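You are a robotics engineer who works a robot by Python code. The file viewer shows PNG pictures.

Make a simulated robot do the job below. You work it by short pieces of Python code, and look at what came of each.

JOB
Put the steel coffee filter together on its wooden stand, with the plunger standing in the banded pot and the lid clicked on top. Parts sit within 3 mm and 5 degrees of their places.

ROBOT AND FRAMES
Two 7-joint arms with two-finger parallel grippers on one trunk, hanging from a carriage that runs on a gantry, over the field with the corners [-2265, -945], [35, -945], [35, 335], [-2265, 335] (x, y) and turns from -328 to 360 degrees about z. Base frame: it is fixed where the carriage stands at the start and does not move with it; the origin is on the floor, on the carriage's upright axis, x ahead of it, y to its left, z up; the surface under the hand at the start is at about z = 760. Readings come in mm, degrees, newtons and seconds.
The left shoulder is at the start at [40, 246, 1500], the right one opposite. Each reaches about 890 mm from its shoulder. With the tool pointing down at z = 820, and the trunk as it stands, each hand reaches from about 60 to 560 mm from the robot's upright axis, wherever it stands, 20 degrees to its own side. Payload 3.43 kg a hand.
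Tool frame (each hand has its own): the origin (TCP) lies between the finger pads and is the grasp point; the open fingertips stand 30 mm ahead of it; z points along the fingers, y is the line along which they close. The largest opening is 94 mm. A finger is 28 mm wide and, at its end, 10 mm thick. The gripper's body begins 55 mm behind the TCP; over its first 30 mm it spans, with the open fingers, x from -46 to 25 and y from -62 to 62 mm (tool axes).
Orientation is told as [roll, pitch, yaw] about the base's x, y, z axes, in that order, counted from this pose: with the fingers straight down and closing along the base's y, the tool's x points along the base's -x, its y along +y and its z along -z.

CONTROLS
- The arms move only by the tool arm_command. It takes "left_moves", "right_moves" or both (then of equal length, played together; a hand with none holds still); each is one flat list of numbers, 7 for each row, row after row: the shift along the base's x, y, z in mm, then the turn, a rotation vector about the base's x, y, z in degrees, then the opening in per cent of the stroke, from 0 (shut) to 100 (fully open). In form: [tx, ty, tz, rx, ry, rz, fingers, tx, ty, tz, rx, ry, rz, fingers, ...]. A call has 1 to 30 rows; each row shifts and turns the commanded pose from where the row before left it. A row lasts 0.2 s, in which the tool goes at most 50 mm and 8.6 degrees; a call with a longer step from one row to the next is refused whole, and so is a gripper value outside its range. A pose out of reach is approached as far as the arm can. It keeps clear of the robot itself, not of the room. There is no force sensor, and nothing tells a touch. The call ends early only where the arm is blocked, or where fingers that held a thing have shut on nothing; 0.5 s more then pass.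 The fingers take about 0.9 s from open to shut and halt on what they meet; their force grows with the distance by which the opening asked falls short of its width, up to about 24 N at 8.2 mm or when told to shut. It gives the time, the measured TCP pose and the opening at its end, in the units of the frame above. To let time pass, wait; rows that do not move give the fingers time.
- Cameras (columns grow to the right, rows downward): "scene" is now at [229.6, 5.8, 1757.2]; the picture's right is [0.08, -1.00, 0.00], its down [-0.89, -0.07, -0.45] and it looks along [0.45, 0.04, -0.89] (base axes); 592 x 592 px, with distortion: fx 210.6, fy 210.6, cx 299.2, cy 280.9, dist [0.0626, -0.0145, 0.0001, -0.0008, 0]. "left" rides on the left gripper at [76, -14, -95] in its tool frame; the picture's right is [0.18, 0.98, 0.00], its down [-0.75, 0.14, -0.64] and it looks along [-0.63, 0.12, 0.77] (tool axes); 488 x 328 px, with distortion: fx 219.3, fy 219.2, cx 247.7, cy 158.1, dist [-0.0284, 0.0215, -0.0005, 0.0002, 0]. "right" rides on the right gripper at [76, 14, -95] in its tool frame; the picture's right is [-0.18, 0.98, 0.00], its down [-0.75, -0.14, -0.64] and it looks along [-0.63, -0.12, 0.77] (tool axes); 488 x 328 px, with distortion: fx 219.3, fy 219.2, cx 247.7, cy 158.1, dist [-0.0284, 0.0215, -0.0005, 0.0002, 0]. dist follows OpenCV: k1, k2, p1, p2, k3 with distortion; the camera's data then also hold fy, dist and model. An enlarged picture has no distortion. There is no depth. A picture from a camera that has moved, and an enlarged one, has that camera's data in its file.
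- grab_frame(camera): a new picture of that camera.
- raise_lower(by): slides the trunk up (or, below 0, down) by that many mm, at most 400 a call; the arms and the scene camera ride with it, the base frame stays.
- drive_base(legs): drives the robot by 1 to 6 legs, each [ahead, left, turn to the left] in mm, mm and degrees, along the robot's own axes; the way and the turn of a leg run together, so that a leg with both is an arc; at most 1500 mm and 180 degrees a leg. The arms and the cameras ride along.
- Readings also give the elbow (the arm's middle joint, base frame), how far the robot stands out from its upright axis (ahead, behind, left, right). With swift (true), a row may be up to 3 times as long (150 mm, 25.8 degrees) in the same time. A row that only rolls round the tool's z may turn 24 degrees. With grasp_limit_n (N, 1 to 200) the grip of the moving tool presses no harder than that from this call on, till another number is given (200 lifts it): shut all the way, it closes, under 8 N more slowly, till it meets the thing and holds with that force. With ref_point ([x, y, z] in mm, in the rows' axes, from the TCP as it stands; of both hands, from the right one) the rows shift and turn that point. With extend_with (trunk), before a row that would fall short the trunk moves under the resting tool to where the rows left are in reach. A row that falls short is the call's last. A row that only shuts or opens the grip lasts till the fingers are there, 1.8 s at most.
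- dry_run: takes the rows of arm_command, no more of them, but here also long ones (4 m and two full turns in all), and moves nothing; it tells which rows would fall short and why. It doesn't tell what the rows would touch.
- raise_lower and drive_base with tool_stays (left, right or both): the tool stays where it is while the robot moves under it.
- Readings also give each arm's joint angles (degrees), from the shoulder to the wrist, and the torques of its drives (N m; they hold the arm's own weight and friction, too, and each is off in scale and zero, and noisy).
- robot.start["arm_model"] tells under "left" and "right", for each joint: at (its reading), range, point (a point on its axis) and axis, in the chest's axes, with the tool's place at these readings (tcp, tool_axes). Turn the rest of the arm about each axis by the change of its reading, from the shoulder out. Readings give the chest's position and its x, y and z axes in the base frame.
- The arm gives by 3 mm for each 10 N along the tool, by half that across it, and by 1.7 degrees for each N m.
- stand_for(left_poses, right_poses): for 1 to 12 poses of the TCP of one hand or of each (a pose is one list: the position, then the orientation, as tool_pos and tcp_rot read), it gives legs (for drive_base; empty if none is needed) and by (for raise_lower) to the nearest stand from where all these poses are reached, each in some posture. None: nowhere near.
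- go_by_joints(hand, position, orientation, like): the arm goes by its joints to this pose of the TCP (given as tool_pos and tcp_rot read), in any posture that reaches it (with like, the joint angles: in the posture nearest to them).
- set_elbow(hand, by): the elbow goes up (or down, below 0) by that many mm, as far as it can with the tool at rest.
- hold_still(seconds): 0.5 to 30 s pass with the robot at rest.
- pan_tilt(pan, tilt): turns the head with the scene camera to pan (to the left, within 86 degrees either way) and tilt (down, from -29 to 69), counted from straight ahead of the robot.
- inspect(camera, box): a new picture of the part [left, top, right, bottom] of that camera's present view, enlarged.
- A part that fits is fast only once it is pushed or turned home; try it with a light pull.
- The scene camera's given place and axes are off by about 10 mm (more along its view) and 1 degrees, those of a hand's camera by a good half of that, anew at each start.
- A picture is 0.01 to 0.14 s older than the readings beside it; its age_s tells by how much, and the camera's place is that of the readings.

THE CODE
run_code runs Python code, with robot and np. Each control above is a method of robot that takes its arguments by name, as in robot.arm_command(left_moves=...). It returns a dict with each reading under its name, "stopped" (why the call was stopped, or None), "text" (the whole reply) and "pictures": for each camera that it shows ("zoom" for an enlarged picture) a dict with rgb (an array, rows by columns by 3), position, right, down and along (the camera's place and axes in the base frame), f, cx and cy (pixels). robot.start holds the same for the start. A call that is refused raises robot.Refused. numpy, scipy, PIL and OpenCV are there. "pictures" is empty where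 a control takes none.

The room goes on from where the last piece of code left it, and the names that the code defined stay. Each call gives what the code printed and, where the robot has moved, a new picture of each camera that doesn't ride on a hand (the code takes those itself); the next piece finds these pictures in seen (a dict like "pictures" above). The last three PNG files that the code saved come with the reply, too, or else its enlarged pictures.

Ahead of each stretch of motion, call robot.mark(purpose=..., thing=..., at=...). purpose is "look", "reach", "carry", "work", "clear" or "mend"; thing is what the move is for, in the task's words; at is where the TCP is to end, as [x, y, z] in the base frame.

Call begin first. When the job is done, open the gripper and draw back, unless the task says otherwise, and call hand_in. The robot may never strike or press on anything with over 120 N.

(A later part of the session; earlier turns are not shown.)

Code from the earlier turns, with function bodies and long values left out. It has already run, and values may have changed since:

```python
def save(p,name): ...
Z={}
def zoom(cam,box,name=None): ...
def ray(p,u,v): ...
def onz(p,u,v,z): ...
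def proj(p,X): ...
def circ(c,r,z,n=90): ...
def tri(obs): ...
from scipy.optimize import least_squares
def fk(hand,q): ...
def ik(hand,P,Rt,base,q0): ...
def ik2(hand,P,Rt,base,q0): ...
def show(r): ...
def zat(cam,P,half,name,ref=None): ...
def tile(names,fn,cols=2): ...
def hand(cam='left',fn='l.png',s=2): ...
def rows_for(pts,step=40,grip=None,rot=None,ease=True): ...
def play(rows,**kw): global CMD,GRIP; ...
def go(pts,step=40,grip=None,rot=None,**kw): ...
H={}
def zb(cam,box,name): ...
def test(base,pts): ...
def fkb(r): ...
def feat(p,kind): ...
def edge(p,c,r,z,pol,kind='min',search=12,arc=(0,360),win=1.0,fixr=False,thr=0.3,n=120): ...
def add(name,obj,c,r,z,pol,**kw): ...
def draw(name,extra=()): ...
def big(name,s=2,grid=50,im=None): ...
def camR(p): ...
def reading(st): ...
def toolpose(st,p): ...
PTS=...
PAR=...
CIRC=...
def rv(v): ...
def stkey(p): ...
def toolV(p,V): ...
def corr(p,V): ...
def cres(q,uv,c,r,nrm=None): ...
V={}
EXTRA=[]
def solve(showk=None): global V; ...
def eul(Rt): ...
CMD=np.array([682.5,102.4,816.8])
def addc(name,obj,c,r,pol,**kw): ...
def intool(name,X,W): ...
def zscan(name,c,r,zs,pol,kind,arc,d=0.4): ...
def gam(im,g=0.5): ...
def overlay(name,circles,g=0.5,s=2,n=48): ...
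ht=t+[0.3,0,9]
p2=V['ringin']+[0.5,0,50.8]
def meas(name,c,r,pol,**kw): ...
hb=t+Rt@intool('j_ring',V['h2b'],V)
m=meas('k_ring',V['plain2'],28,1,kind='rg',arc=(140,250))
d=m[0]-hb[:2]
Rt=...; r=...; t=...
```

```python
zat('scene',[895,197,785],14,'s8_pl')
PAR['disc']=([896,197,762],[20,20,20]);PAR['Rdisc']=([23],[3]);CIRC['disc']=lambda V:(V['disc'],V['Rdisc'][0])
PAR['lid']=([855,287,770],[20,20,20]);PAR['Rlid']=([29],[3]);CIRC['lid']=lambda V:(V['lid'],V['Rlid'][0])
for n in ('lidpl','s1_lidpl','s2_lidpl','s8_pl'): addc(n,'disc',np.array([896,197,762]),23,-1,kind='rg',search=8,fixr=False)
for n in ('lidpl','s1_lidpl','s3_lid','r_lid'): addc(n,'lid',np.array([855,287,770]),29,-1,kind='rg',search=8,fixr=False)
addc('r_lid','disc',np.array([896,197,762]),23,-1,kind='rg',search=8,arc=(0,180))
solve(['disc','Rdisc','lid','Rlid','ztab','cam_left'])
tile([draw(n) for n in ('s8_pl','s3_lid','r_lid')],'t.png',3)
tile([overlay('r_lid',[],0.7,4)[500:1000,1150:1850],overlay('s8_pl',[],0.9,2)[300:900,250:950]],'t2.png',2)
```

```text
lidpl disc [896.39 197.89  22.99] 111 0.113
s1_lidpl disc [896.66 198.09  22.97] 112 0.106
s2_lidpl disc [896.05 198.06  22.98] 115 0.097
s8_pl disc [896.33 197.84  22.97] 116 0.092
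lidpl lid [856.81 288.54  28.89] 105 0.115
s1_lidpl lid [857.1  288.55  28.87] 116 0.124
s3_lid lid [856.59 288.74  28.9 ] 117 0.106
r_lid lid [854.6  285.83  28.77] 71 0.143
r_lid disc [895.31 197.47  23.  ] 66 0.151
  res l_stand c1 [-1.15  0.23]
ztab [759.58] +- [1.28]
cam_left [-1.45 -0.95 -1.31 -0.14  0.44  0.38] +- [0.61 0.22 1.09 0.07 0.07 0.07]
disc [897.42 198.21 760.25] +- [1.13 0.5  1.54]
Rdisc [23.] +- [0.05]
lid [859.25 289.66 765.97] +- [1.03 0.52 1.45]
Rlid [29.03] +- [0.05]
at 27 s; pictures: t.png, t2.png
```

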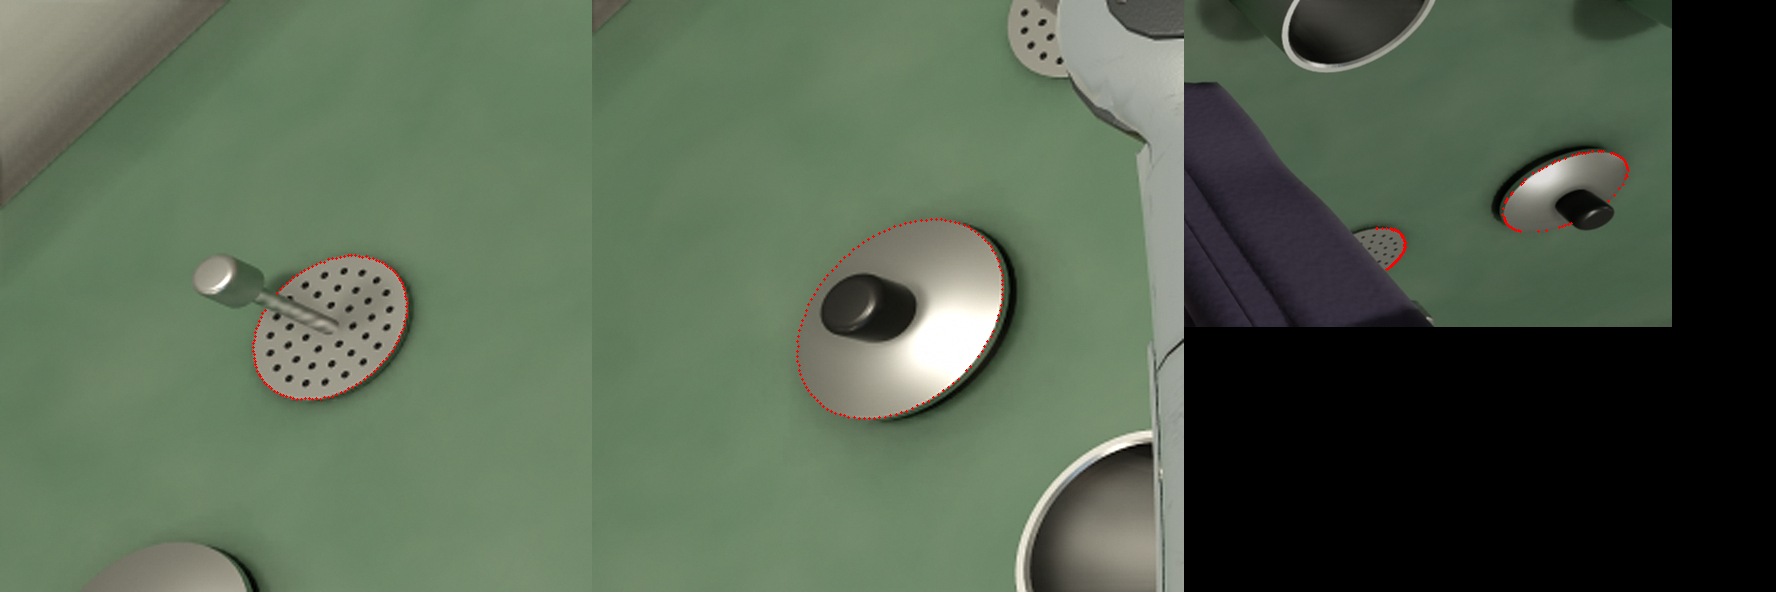

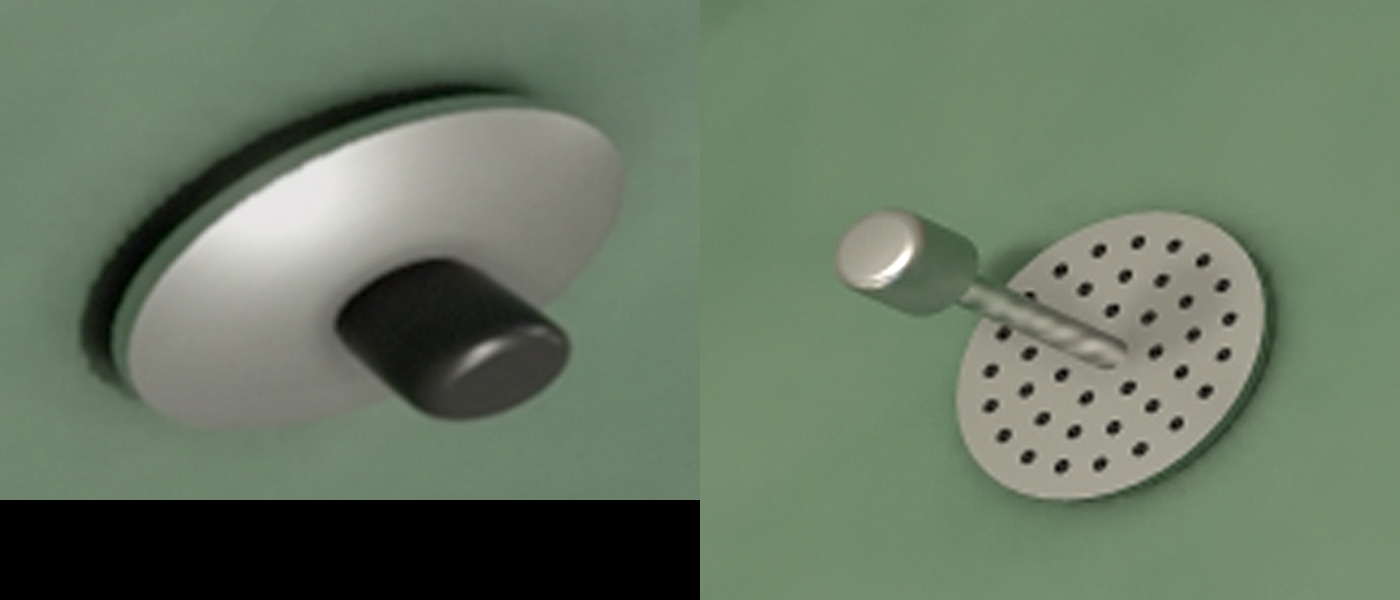

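```python
def zaxis(name,c,uv):
    q=corr(Z[name],V);s=least_squares(lambda z:proj(q,np.r_[c[:2],z])[0]-uv,[800]);return s.x[0].round(1),s.fun
print('pl top',zaxis('s8_pl',V['disc'],(213.5,274)),zaxis('lidpl',V['disc'],(421,139)))
print('lid top',zaxis('r_lid',V['lid'],((1150+505)/4,(500+374)/4)),zaxis('s3_lid',V['lid'],(848-592,303)))
d=V['disc'];l=V['lid']
print(edge(corr(Z['s8_pl'],V),d,6.3,814,-1,kind='rg',search=2)[0])
print(edge(corr(Z['s3_lid'],V),l,8,792,1,kind='gray',search=2,arc=(-70,120))[0],edge(corr(Z['s3_lid'],V),l,8,774,1,kind='gray',search=2,arc=(110,300))[0])
print('knob bottom',zscan('s8_pl',d,6.5,np.arange(785,810,.2),1,'gray',(150,270),d=0.3),zscan('s2_lidpl',d,6.5,np.arange(785,810,.2),1,'gray',(150,270),d=0.3))
print('lid rim bottom',zscan('r_lid',l,29,np.arange(758,768,.1),-1,'gray',(180,270),d=0.3))
b=V['band']
for n in ('c_band','h_band'): print('band inner',edge(corr(Z[n],V),b,24.5,b[2]-1.5,1,kind='gray',search=1)[0])
print('plain inner',edge(corr(Z['c_plain'],V),V['plain'],24.5,V['plain'][2]-1.5,1,kind='gray',search=1)[0])
for n in ('band','h_band'): print('floor',zscan(n,b,25,np.arange(755,785,.2),-1,'gray',(-10,50) if n=='band' else (-30,30)))
tile([overlay('s8_pl',[(np.r_[d[:2],815],6.5,(255,0,0)),(np.r_[d[:2],800],6.5,(255,0,0)),(d-[0,0,2],23,(255,0,0))],0.9,2,24)[300:900,250:950],overlay('h_band',[(np.r_[b[:2],762],25,(0,255,0))],0.45,2)],'t.png',2)
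tile([overlay('band',[(np.r_[b[:2],762],25,(0,255,0))],0.8,3)[550:1100,500:1150],overlay('c_band',[],0.6,2)],'t2.png',2)
```

```text
pl top (np.float64(816.3), array([ 0.01, -0.02])) (np.float64(816.0), array([-1.13,  0.21]))
lid top (np.float64(789.1), array([-1.01,  1.27])) (np.float64(788.7), array([ 0.19, -0.65]))
[899.05 198.55   6.39]
[855.74 288.39   8.64] [857.76 289.22   8.28]
knob bottom (803.4, 15.7) (803.4, 12.3)
lid rim bottom (766.2, 35.0)
band inner [710.19 273.77  24.8 ]
band inner [709.73 273.17  25.14]
plain inner [681.95 101.83  25.13]
floor (755.0, 11.3)
floor (755.0, 3.6)
at 27 s; pictures: t.png, t2.png
```

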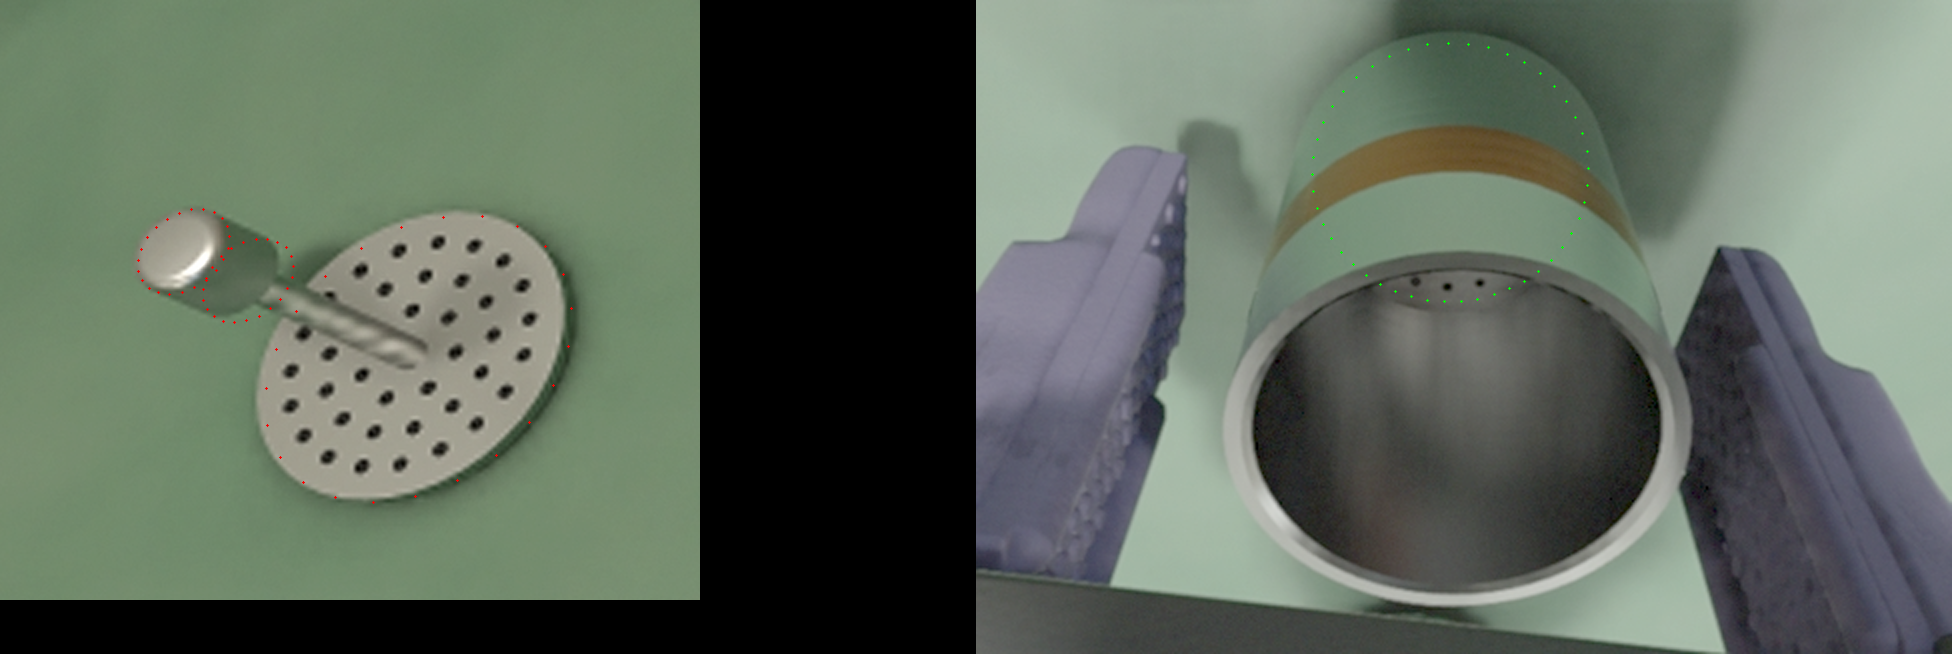

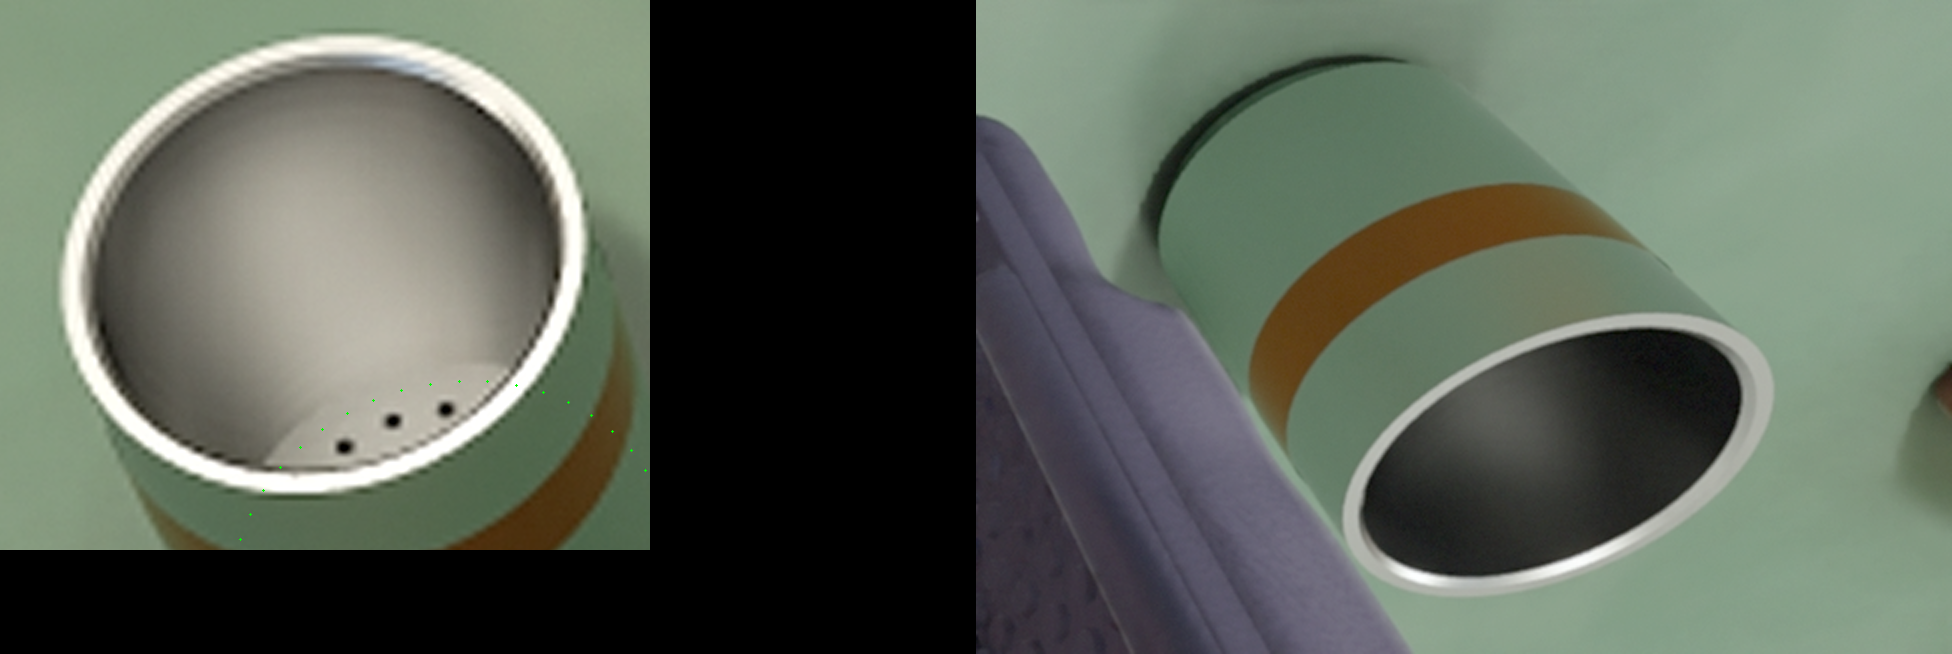

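```python
def toolray(name,u,v):
    q=corr(Z[name],V);t,Rt=toolV(Z[name],V);o,d=ray(q,u,v);return Rt.T@(o-t),Rt.T@d
for nm,pts in (('c_f1',[(601,101),(545,92),(490,82),(450,93),(410,135),(360,200),(330,255),(315,275),(280,283),(200,283),(150,330),(100,400),(0,520),(485,308),(530,345)]),('c_f2',[(540,93),(590,99),(640,108),(675,140),(730,230),(770,310),(800,340),(880,363),(930,430),(655,318),(598,345)])):
    for u,v in pts:
        o,d=toolray(nm,u/2,v/2);P=o+d*(13.6-o[0])/d[0];print(nm,(u,v),'thick %.1f  from tip %.1f'%(abs(P[1])-47.1,30-P[2]))
for n,uv in (('band',((500+400)/3,(550+374)/3)),('band',((500+315)/3,(550+415)/3)),('h_band',((1460-976)/2,311/2))):
    q=corr(Z[n],V);s=least_squares(lambda z:cres(q,np.array([uv]),np.r_[b[:2],z],25),[765]);print(n,s.x,b[2]-s.x)
zat('scene',toolV(Z['l_ring'],V)[0]+[0,-38,-5],12,'s8_f');tile([gam(Z['s8_f']['rgb'],0.6),overlay('s2_stand',[],0.6,3)[0:592,500:1100]],'t.png')
```

```text
c_f1 (601, 101) thick 0.4  from tip -0.1
c_f1 (545, 92) thick 3.9  from tip -0.0
c_f1 (490, 82) thick 7.3  from tip -0.1
c_f1 (450, 93) thick 9.1  from tip 2.3
c_f1 (410, 135) thick 9.5  from tip 8.7
c_f1 (360, 200) thick 9.6  from tip 17.4
c_f1 (330, 255) thick 9.1  from tip 23.9
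c_f1 (315, 275) thick 9.1  from tip 26.2
c_f1 (280, 283) thick 10.4  from tip 27.6
c_f1 (200, 283) thick 14.0  from tip 28.8
c_f1 (150, 330) thick 14.5  from tip 33.9
c_f1 (100, 400) thick 14.2  from tip 40.5
c_f1 (0, 520) thick 14.2  from tip 50.7
c_f1 (485, 308) thick -0.0  from tip 26.9
c_f1 (530, 345) thick -3.2  from tip 29.9
c_f2 (540, 93) thick 0.2  from tip 0.6
c_f2 (590, 99) thick 4.1  from tip 0.2
c_f2 (640, 108) thick 7.8  from tip 0.3
c_f2 (675, 140) thick 9.1  from tip 4.3
c_f2 (730, 230) thick 9.0  from tip 15.5
c_f2 (770, 310) thick 8.3  from tip 24.6
c_f2 (800, 340) thick 9.1  from tip 27.5
c_f2 (880, 363) thick 13.9  from tip 28.7
c_f2 (930, 430) thick 14.3  from tip 35.0
c_f2 (655, 318) thick -0.3  from tip 27.5
c_f2 (598, 345) thick -5.1  from tip 31.3
band [765.4] [71.04]
band [765.24] [71.2]
h_band [765.84] [70.6]
at 27 s; pictures: t.png
```

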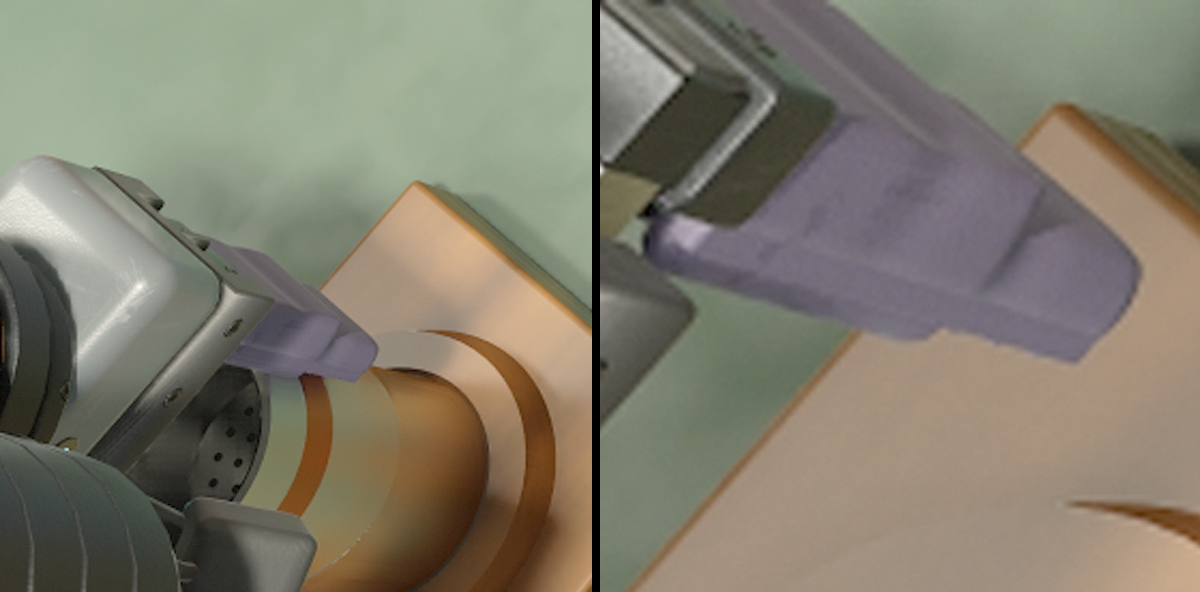

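```python
robot.mark(purpose="clear",thing="banded pot",at=[556,224,962])
r=play([[0,0,3,0,0,0,78],[0,0,0,0,0,0,78]])
robot.mark(purpose="reach",thing="plunger",at=[897.4,198.2,838])
rows=rows_for([[554,224,940],[575,223,965],[660,216,965],[800,206,935]],step=38)
pos=CMD+np.cumsum(np.array(rows)[:,:3],0)
for i,rw in enumerate(rows):
    if i>0 and pos[i-1,0]>600: rw[6]=40
r=play(rows)
r=robot.raise_lower(by=-215,tool_stays="left");show(r);print(r['text'][-200:])
```

```text
stopped None | t 28.1 pos [553.2, 224.6, 911.0] rot [-0.1, 0.1, 0.2] gap 73.1
  q [-10.3, -10.5, 40.0, 99.6, 13.8, -84.9, 5.1] tq [4.12, 2.75, 0.17, 9.42, 0.0, 0.06, 0.07] chest [33.6, 221.8, 1499.8] base [35.6, 219.1, -59.6]
  cmd [553.57 223.91 911.1 ]
   ["left joints allow a turn about the tool's z of: [320.0, -130.0]"]
stopped None | t 30.5 pos [800.1, 204.7, 933.9] rot [-0.1, 0.0, 0.1] gap 37.0
  q [21.7, 20.7, 44.9, 50.1, 8.7, -79.6, 2.8] tq [11.57, 12.48, 0.39, 9.6, -0.06, -0.01, -0.02] chest [33.4, 221.8, 1499.8] base [35.5, 219.1, -59.6]
  cmd [800. 206. 935.]
   ["left joints allow a turn about the tool's z of: [340.0, -290.0]"]
stopped None | t 32.9 pos [799.6, 205.3, 936.0] rot [-0.1, 0.0, 0.1] gap 37.0
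  q [18.5, 20.6, 42.7, 73.9, 9.1, -101.3, 4.5] tq [12.0, 13.0, 0.14, 9.82, 0.05, -0.05, 0.03] chest [34.6, 222.0, 1371.6] base [35.6, 219.1, -59.6]
1, -59.6]
stands out: [622.0, 94.0, 707.0, 309.0]
chest position: [34.6, 222.0, 1371.6]
chest axes: [[0.5021, -0.8648, -0.0001], [0.8648, 0.5021, 0.0], [0.0, -0.0001, 1.0]]
head pan, tilt: [4.8, 63.1]
at 33 s; pictures: scene
```

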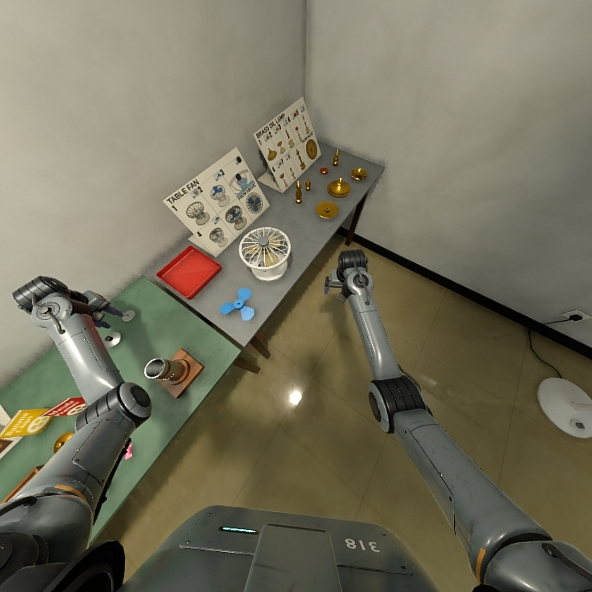

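```python
print(r['text'])
H['m']=hand()
zat('scene',[552,224,860],30,'s9_stand');zat('scene',[552,224,921],18,'s9_rim');zat('scene',[897,198,785],18,'s9_pl')
tile(['s9_stand','s9_rim','s9_pl'],'t.png',3)
```

```text
clock: 32.9
left_tool_pos: [799.6, 205.3, 936.0]
left_tcp_rot: [-0.1, 0.0, 0.1]
left_finger_gap: 37.0
left_joint angles: [18.5, 20.6, 42.7, 73.9, 9.1, -101.3, 4.5]
left_joint torques: [12.0, 13.0, 0.14, 9.82, 0.05, -0.05, 0.03]
left_elbow: [443.8, 276.8, 1086.0]
left hand out of reach, approached as far as the arm can: row 1
right_tool_pos: [218.7, -336.4, 903.9]
right_tcp_rot: [0.0, 0.1, -59.8]
right_finger_gap: 94.1
right_joint angles: [27.7, -6.2, -12.4, 67.3, 3.8, -95.7, 10.1]
right_joint torques: [18.43, -3.01, -0.56, 8.64, 0.29, -0.18, -0.05]
right_elbow: [-31.9, -71.6, 1088.9]
trunk travel left (down, up): [-526.0, 255.0]
robot x, y, heading: [35.6, 219.1, -59.6]
stands out: [622.0, 94.0, 707.0, 309.0]
chest position: [34.6, 222.0, 1371.6]
chest axes: [[0.5021, -0.8648, -0.0001], [0.8648, 0.5021, 0.0], [0.0, -0.0001, 1.0]]
head pan, tilt: [4.8, 63.1]
at 33 s; pictures: l.png, t.png
```

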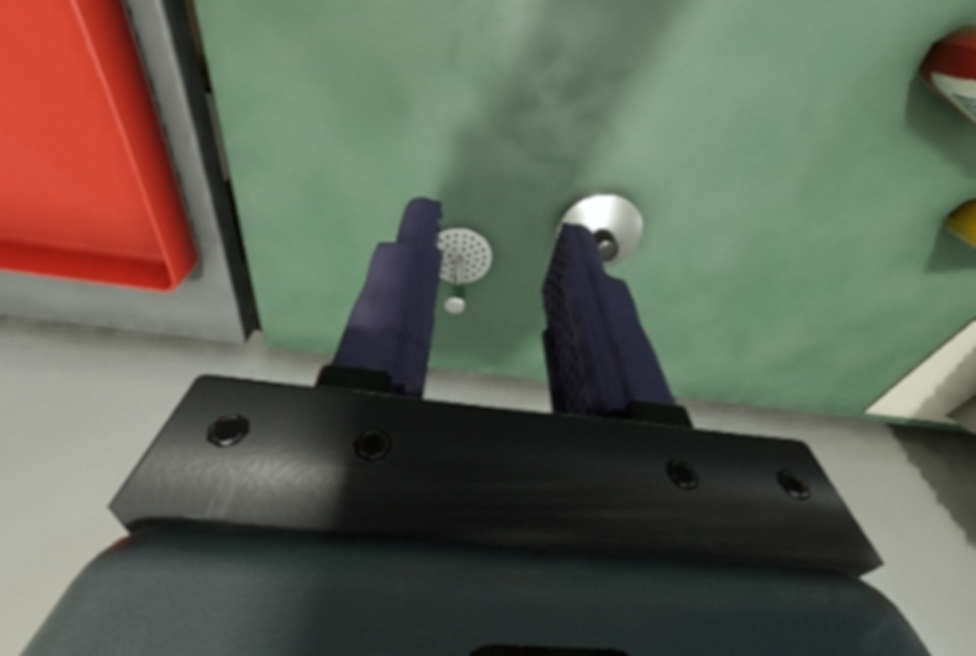

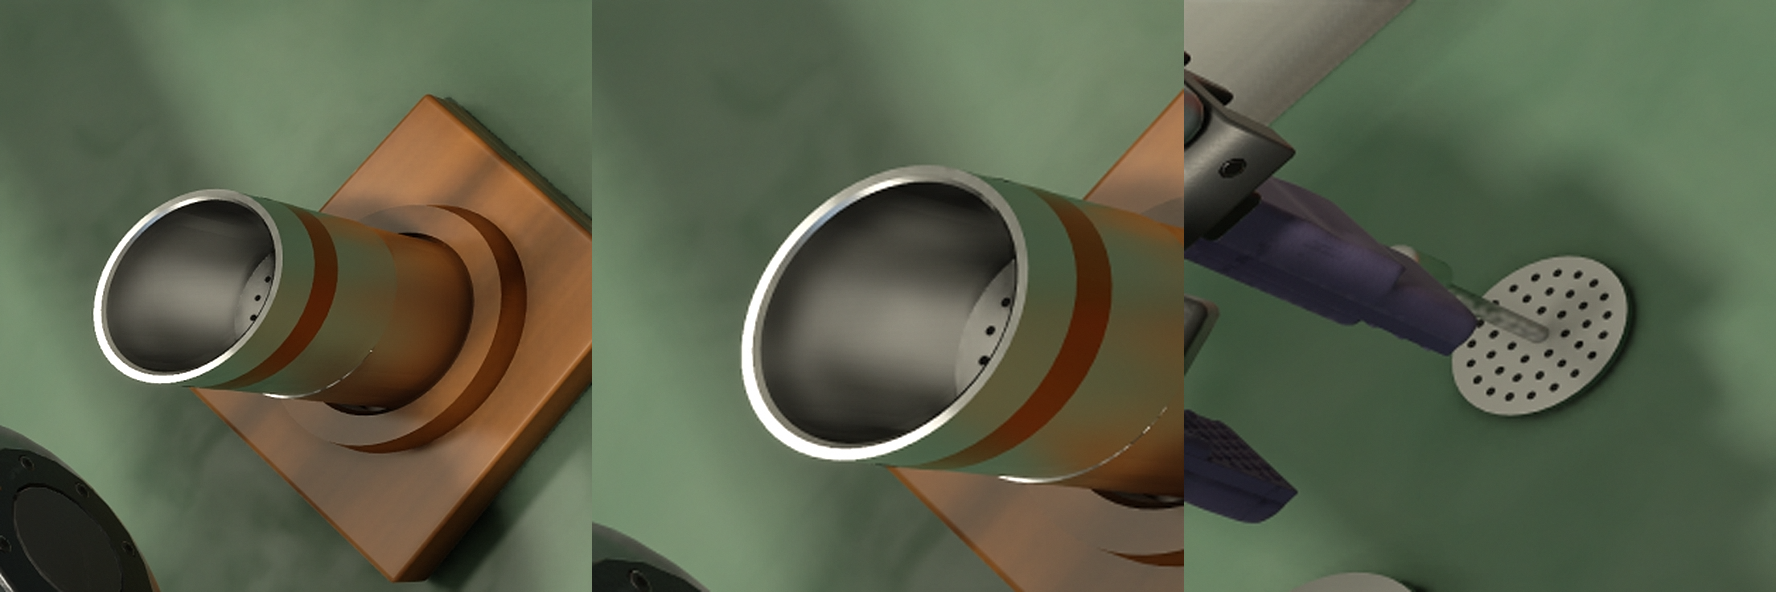

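```python
zb('left',[188,105,270,160],'m_pl');zb('left',[260,88,342,143],'m_lid')
addc('m_pl','disc',V['disc'],23,-1,kind='rg',arc=(-60,200));addc('m_lid','lid',V['lid'],29,-1,kind='rg',arc=(20,240))
addc('s9_pl','disc',V['disc'],23,-1,kind='rg');addc('s9_stand','ringin',V['ringin'],30.5,1,kind='b',arc=(130,290))
b2=np.array([551.6,224.5,920.9]);addc('s9_rim','band2',b2,28,-1,kind='min')
PAR['band2']=(b2,[20]*3);CIRC['band2']=lambda V:(V['band2'],V['R'][0])
EXTRA.append(lambda W:np.r_[(W['band2'][2]-W['plain2'][2]-70)/0.3,(W['band2'][:2]-W['plain2'][:2])/0.8])
solve(['disc','lid','band2','plain2','ringin','ztab','cam_left'])
t,Rt=toolV(Z['m_pl'],V);print(t,eul(Rt));CMD=t.copy()
r=go([[V['disc'][0],V['disc'][1],934]],step=35)
if r:
    r=robot.raise_lower(by=-76);show(r);CMD[2]-=76
    H['n']=hand();zb('left',[190,66,312,148],'n_pl');zat('scene',[897,198,795],18,'s10_pl');tile(['n_pl','s10_pl'],'t.png')
```

```text
m_pl disc [897.9  198.54  23.  ] 78 0.127
m_lid lid [859.32 290.25  29.  ] 105 0.09
s9_pl disc [897.72 198.17  23.  ] 107 0.079
s9_stand ringin [551.35 225.07  30.5 ] 120 0.082
s9_rim band2 [552.36 224.03  28.  ] 107 0.047
  res l_stand c1 [-1.17  0.21]
ringin [550.99 225.   799.94] +- [0.59 0.24 1.14]
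ztab [759.59] +- [1.27]
cam_left [-1.51 -0.98 -1.33 -0.12  0.45  0.38] +- [0.59 0.21 1.08 0.07 0.07 0.06]
plain2 [551.73 225.04 850.97] +- [0.59 0.24 1.17]
disc [897.07 198.27 760.9 ] +- [0.81 0.38 1.23]
lid [858.88 289.66 766.55] +- [0.77 0.38 1.21]
band2 [551.99 224.03 920.96] +- [0.65 0.33 1.2 ]
[799.53 204.89 935.48] [-0.05 -0.01  0.02]
stopped None | t 34.1 pos [897.7, 197.9, 933.4] rot [0.0, 0.1, 0.1] gap 37.0
  q [39.3, 35.9, 36.3, 34.1, 5.2, -85.4, 5.4] tq [14.39, 12.88, 0.46, 9.69, 0.1, -0.04, 0.01] chest [34.5, 222.0, 1371.9] base [35.6, 219.1, -59.6]
  cmd [897.07 198.27 934.  ]
   ["left joints allow a turn about the tool's z of: [220.0, -200.0]"]
stopped None | t 35.5 pos [898.8, 197.8, 858.4] rot [-0.1, 0.0, 0.1] gap 37.0
  q [39.5, 35.9, 36.2, 33.9, 6.1, -85.2, 4.6] tq [14.46, 13.4, 0.34, 9.25, -0.05, 0.13, 0.03] chest [34.0, 223.0, 1296.6] base [35.6, 219.1, -59.6]
at 36 s; pictures: scene, l.png, t.png
```

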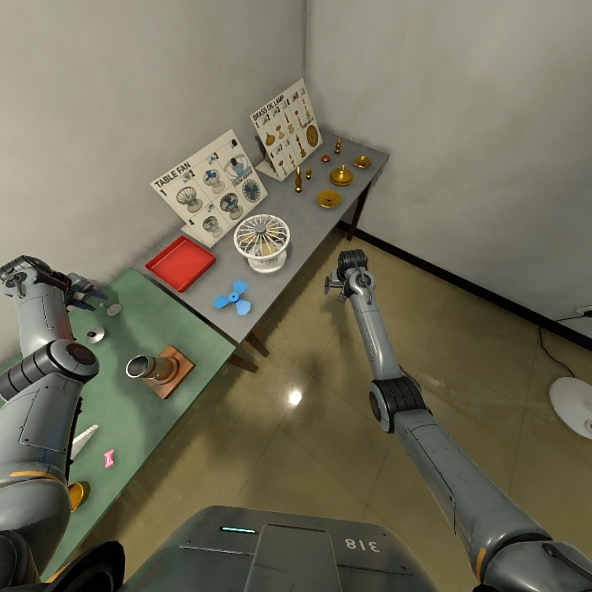

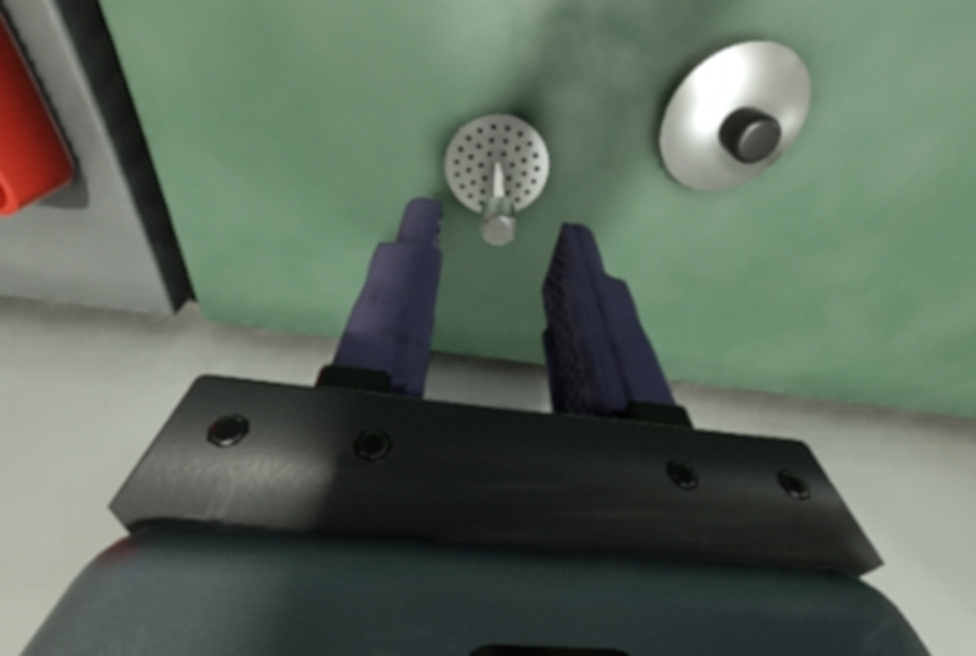

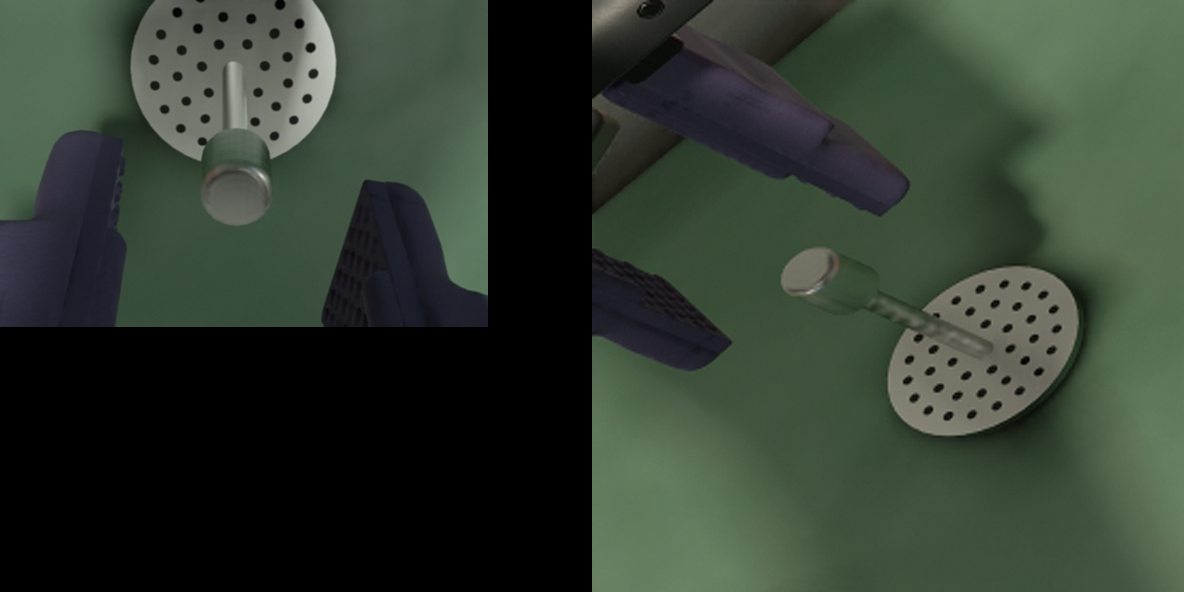

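```python
zb('left',[190,48,312,130],'n_pl2');zb('left',[300,12,436,103],'n_lid');zat('scene',[859,290,775],18,'s10_lid');zat('scene',[552,224,860],36,'s10_stand')
addc('n_pl2','disc',V['disc'],23,-1,kind='rg');addc('n_lid','lid',V['lid'],29,-1,kind='rg')
addc('s10_pl','disc',V['disc'],23,-1,kind='rg');addc('s10_lid','lid',V['lid'],29,-1,kind='rg')
addc('s10_stand','ringin',V['ringin'],30.5,1,kind='b',arc=(130,290));addc('s10_stand','band2',V['band2'],28,-1,kind='min')
PAR['zk']=([817,790],[5,5])
PT3={'plk':lambda W:np.r_[W['disc'][:2],W['zk'][0]],'lidk':lambda W:np.r_[W['lid'][:2],W['zk'][1]]}
PTS[('n_pl','plk')]=(236.5,197.5);PTS[('s10_pl','plk')]=(215.5,270);PTS[('s8_pl','plk')]=(213.5,274);PTS[('s3_lid','lidk')]=(256,303);PTS[('r_lid','lidk')]=((1150+505)/4,(500+374)/4)
def tipres(W,sn,hn,gap,obs):
    q=corr(Z[sn],W);t,Rt=toolV(Z[hn],W);o=[]
    for s,uv in obs:
        X=t+Rt@np.array([W['fing'][0]*s[0],s[1]*(gap/2+W['fing'][1]-47.05),W['fing'][2]]);o.append((proj(q,X)[0]-uv)*((X-q['position'])@q['along'])/q['f']/0.4)
    return np.concatenate(o)
tr=lambda W:tipres(W,'s10_pl','n_pl',37.0,[((1,1),(140.5,342)),((1,-1),(288,217))])
print(tr(V)*0.4);EXTRA.append(tr)
solve(['disc','lid','zk','band2','plain2','ringin','ztab','cam_left','fing']);print(tr(V)*0.4)
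t,Rt=toolV(Z['n_pl'],V);print(t,eul(Rt),intool('n_pl',PT3['plk'](V),V))
tile([draw('n_pl2'),draw('n_lid'),draw('s10_lid')],'t.png',3)
print(robot.dry_run(left_moves=[-1,0,-21,0,0,0,30])['text'])
```

```text
n_pl2 disc [897.26 199.12  23.  ] 78 0.097
n_lid lid [858.77 290.94  29.  ] 114 0.089
s10_pl disc [897.49 198.19  23.  ] 115 0.094
s10_lid lid [859.52 289.77  29.  ] 113 0.077
s10_stand ringin [551.68 225.07  30.5 ] 120 0.086
s10_stand band2 [552.44 224.02  28.  ] 104 0.077
[-0.83  0.54 -2.    1.15]
  res l_stand c1 [-1.22  0.19]
ringin [550.45 224.87 800.78] +- [0.37 0.22 0.85]
ztab [760.44] +- [1.03]
fing [13.68 47.73 29.86] +- [0.11 0.17 0.66]
cam_left [-1.01 -1.09 -2.01 -0.13  0.47  0.35] +- [0.36 0.19 0.79 0.06 0.06 0.06]
plain2 [551.21 224.95 851.61] +- [0.37 0.22 0.89]
disc [896.52 198.56 761.94] +- [0.47 0.29 0.84]
lid [858.21 289.91 767.61] +- [0.46 0.3  0.84]
band2 [551.3  223.92 921.56] +- [0.44 0.29 0.91]
zk [818.22 790.55] +- [0.92 0.91]
[ 0.25  0.07 -0.26  0.29]
[898.23 197.84 857.85] [-0.09  0.01 -0.  ] [ 1.7   0.78 39.62]
every row is in reach
at 36 s; pictures: scene, t.png
```

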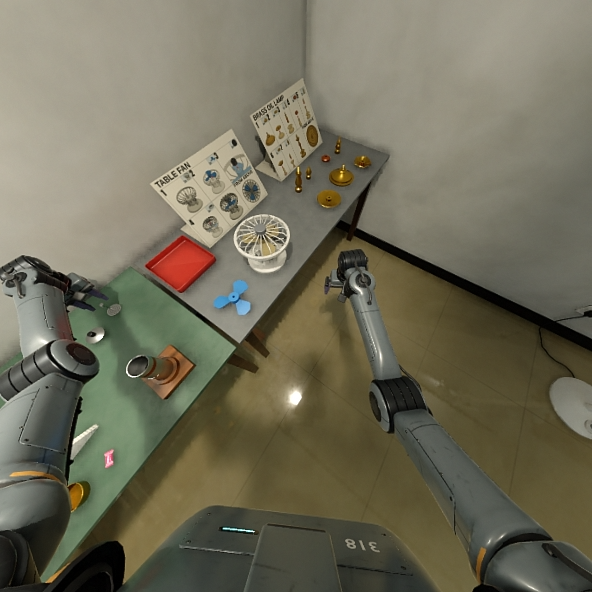

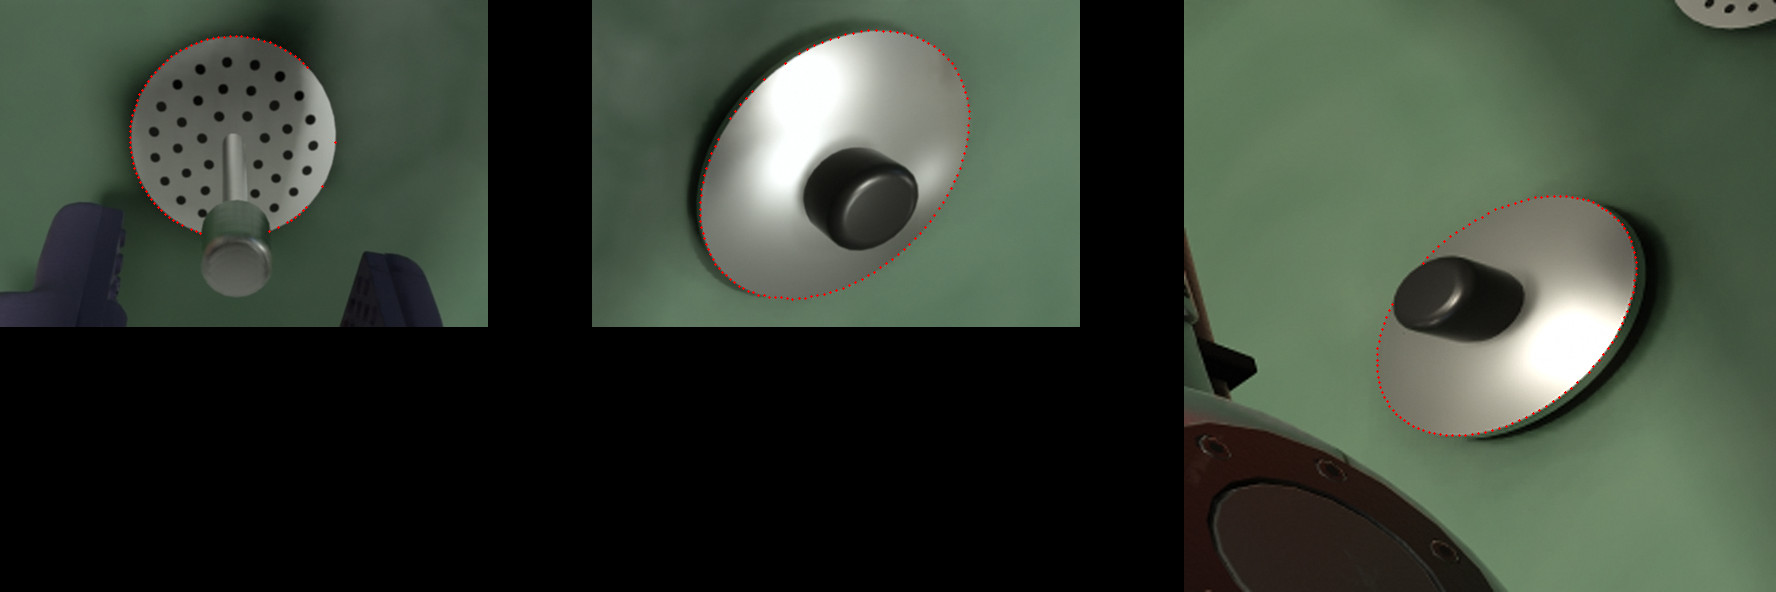

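```python
CMD=t.copy()
r=play([[-1.2,0.5,-8,0,0,0,28],[-0.5,0.25,-7,0,0,0,28],[0,0,-3.5,0,0,0,28]])
zb('left',[178,56,326,156],'o_pl')
t,Rt=toolV(Z['o_pl'],V);m=meas('o_pl',V['disc'],23,-1,kind='rg',arc=(90,270));print(t,m,m[0]-t[:2],V['zk'][0]-(t[2]-30))
d=m[0]-t[:2]
if np.linalg.norm(d)<1.6:
    r=play([[0,0,0,0,0,0,0]],grasp_limit_n=14)
    zb('left',[178,56,326,156],'p_pl');zat('scene',[897,198,795],18,'s11_pl');tile(['o_pl','p_pl','s11_pl'],'t.png',3)
else: tile(['o_pl'],'t.png',1)
```

```text
stopped None | t 36.5 pos [895.1, 199.3, 838.3] rot [-0.1, 0.0, 0.1] gap 26.3
  q [40.0, 36.2, 36.3, 29.9, 5.7, -81.6, 4.9] tq [14.82, 13.34, 0.17, 9.95, -0.01, 0.08, 0.09] chest [33.6, 223.1, 1296.5] base [35.6, 219.1, -59.6]
  cmd [896.53 198.59 839.35]
   ["left joints allow a turn about the tool's z of: [210.0, -190.0]"]
[894.71 199.15 838.46] (array([896.17, 199.06]), 111, np.float64(0.12)) [ 1.47 -0.09] 9.76028713510891
stopped None | t 37.9 pos [895.1, 199.3, 838.5] rot [-0.1, 0.0, 0.1] gap 11.8
  q [40.0, 36.2, 36.3, 29.9, 5.7, -81.7, 4.8] tq [14.42, 13.07, 0.3, 9.84, 0.03, 0.07, 0.04] chest [33.7, 223.1, 1296.5] base [35.6, 219.1, -59.6]
  cmd [896.53 198.59 839.35]
   ["left joints allow a turn about the tool's z of: [210.0, -190.0]"]
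at 38 s; pictures: scene, t.png
```

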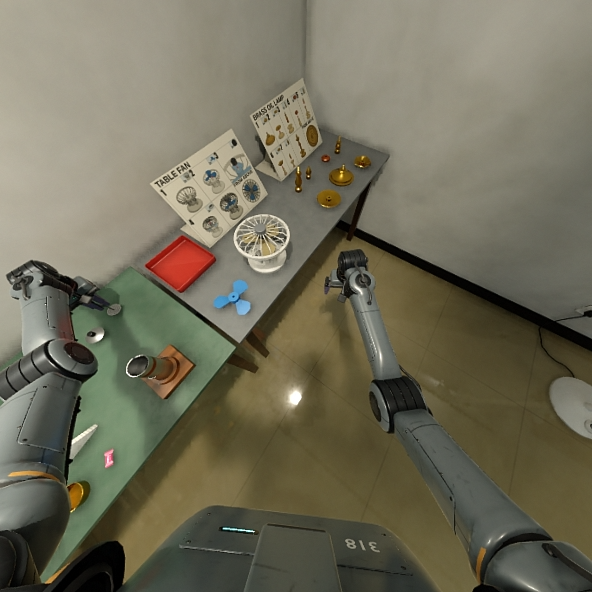

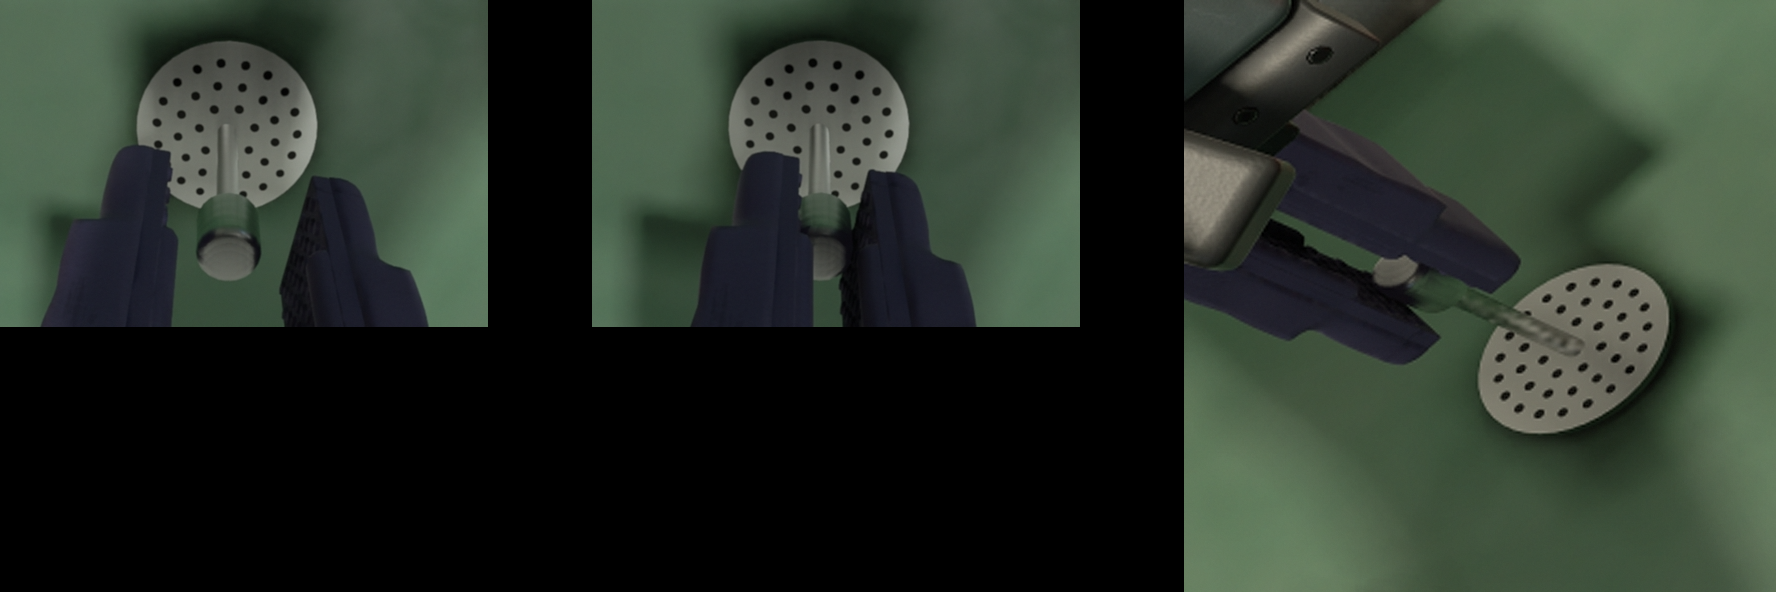

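```python
robot.mark(purpose="carry",thing="plunger",at=[550.3,224,930])
r=robot.raise_lower(by=184);show(r)
pf,_=fkb(r);CMD=(pf+np.array(r['left_tool_pos']))/2
r=go([[600,221,1019],[550.3,224,1008]],step=42)
if r:
    zb('left',[178,56,326,156],'q_pl');zat('scene',[552,224,935],26,'s12_rim');tile(['q_pl','s12_rim'],'t.png',2)
```

```text
stopped None | t 40.7 pos [895.9, 198.1, 1021.8] rot [-0.1, 0.0, 0.1] gap 11.8
  q [40.1, 36.2, 36.2, 29.6, 5.8, -81.5, 4.7] tq [14.24, 12.56, 0.35, 9.9, 0.08, -0.02, 0.02] chest [33.3, 222.7, 1480.6] base [35.5, 219.1, -59.6]
stopped None | t 43.1 pos [550.6, 224.9, 1008.5] rot [-0.1, 0.0, 0.1] gap 11.8
  q [-12.8, -9.3, 39.6, 119.0, 5.1, -103.3, 14.4] tq [3.5, 3.52, 0.68, 9.58, 0.04, -0.02, 0.01] chest [33.5, 222.7, 1480.8] base [35.6, 219.1, -59.6]
  cmd [ 550.3  224.  1008. ]
   ["left joints allow a turn about the tool's z of: [10.0, -190.0]"]
at 43 s; pictures: scene, t.png
```

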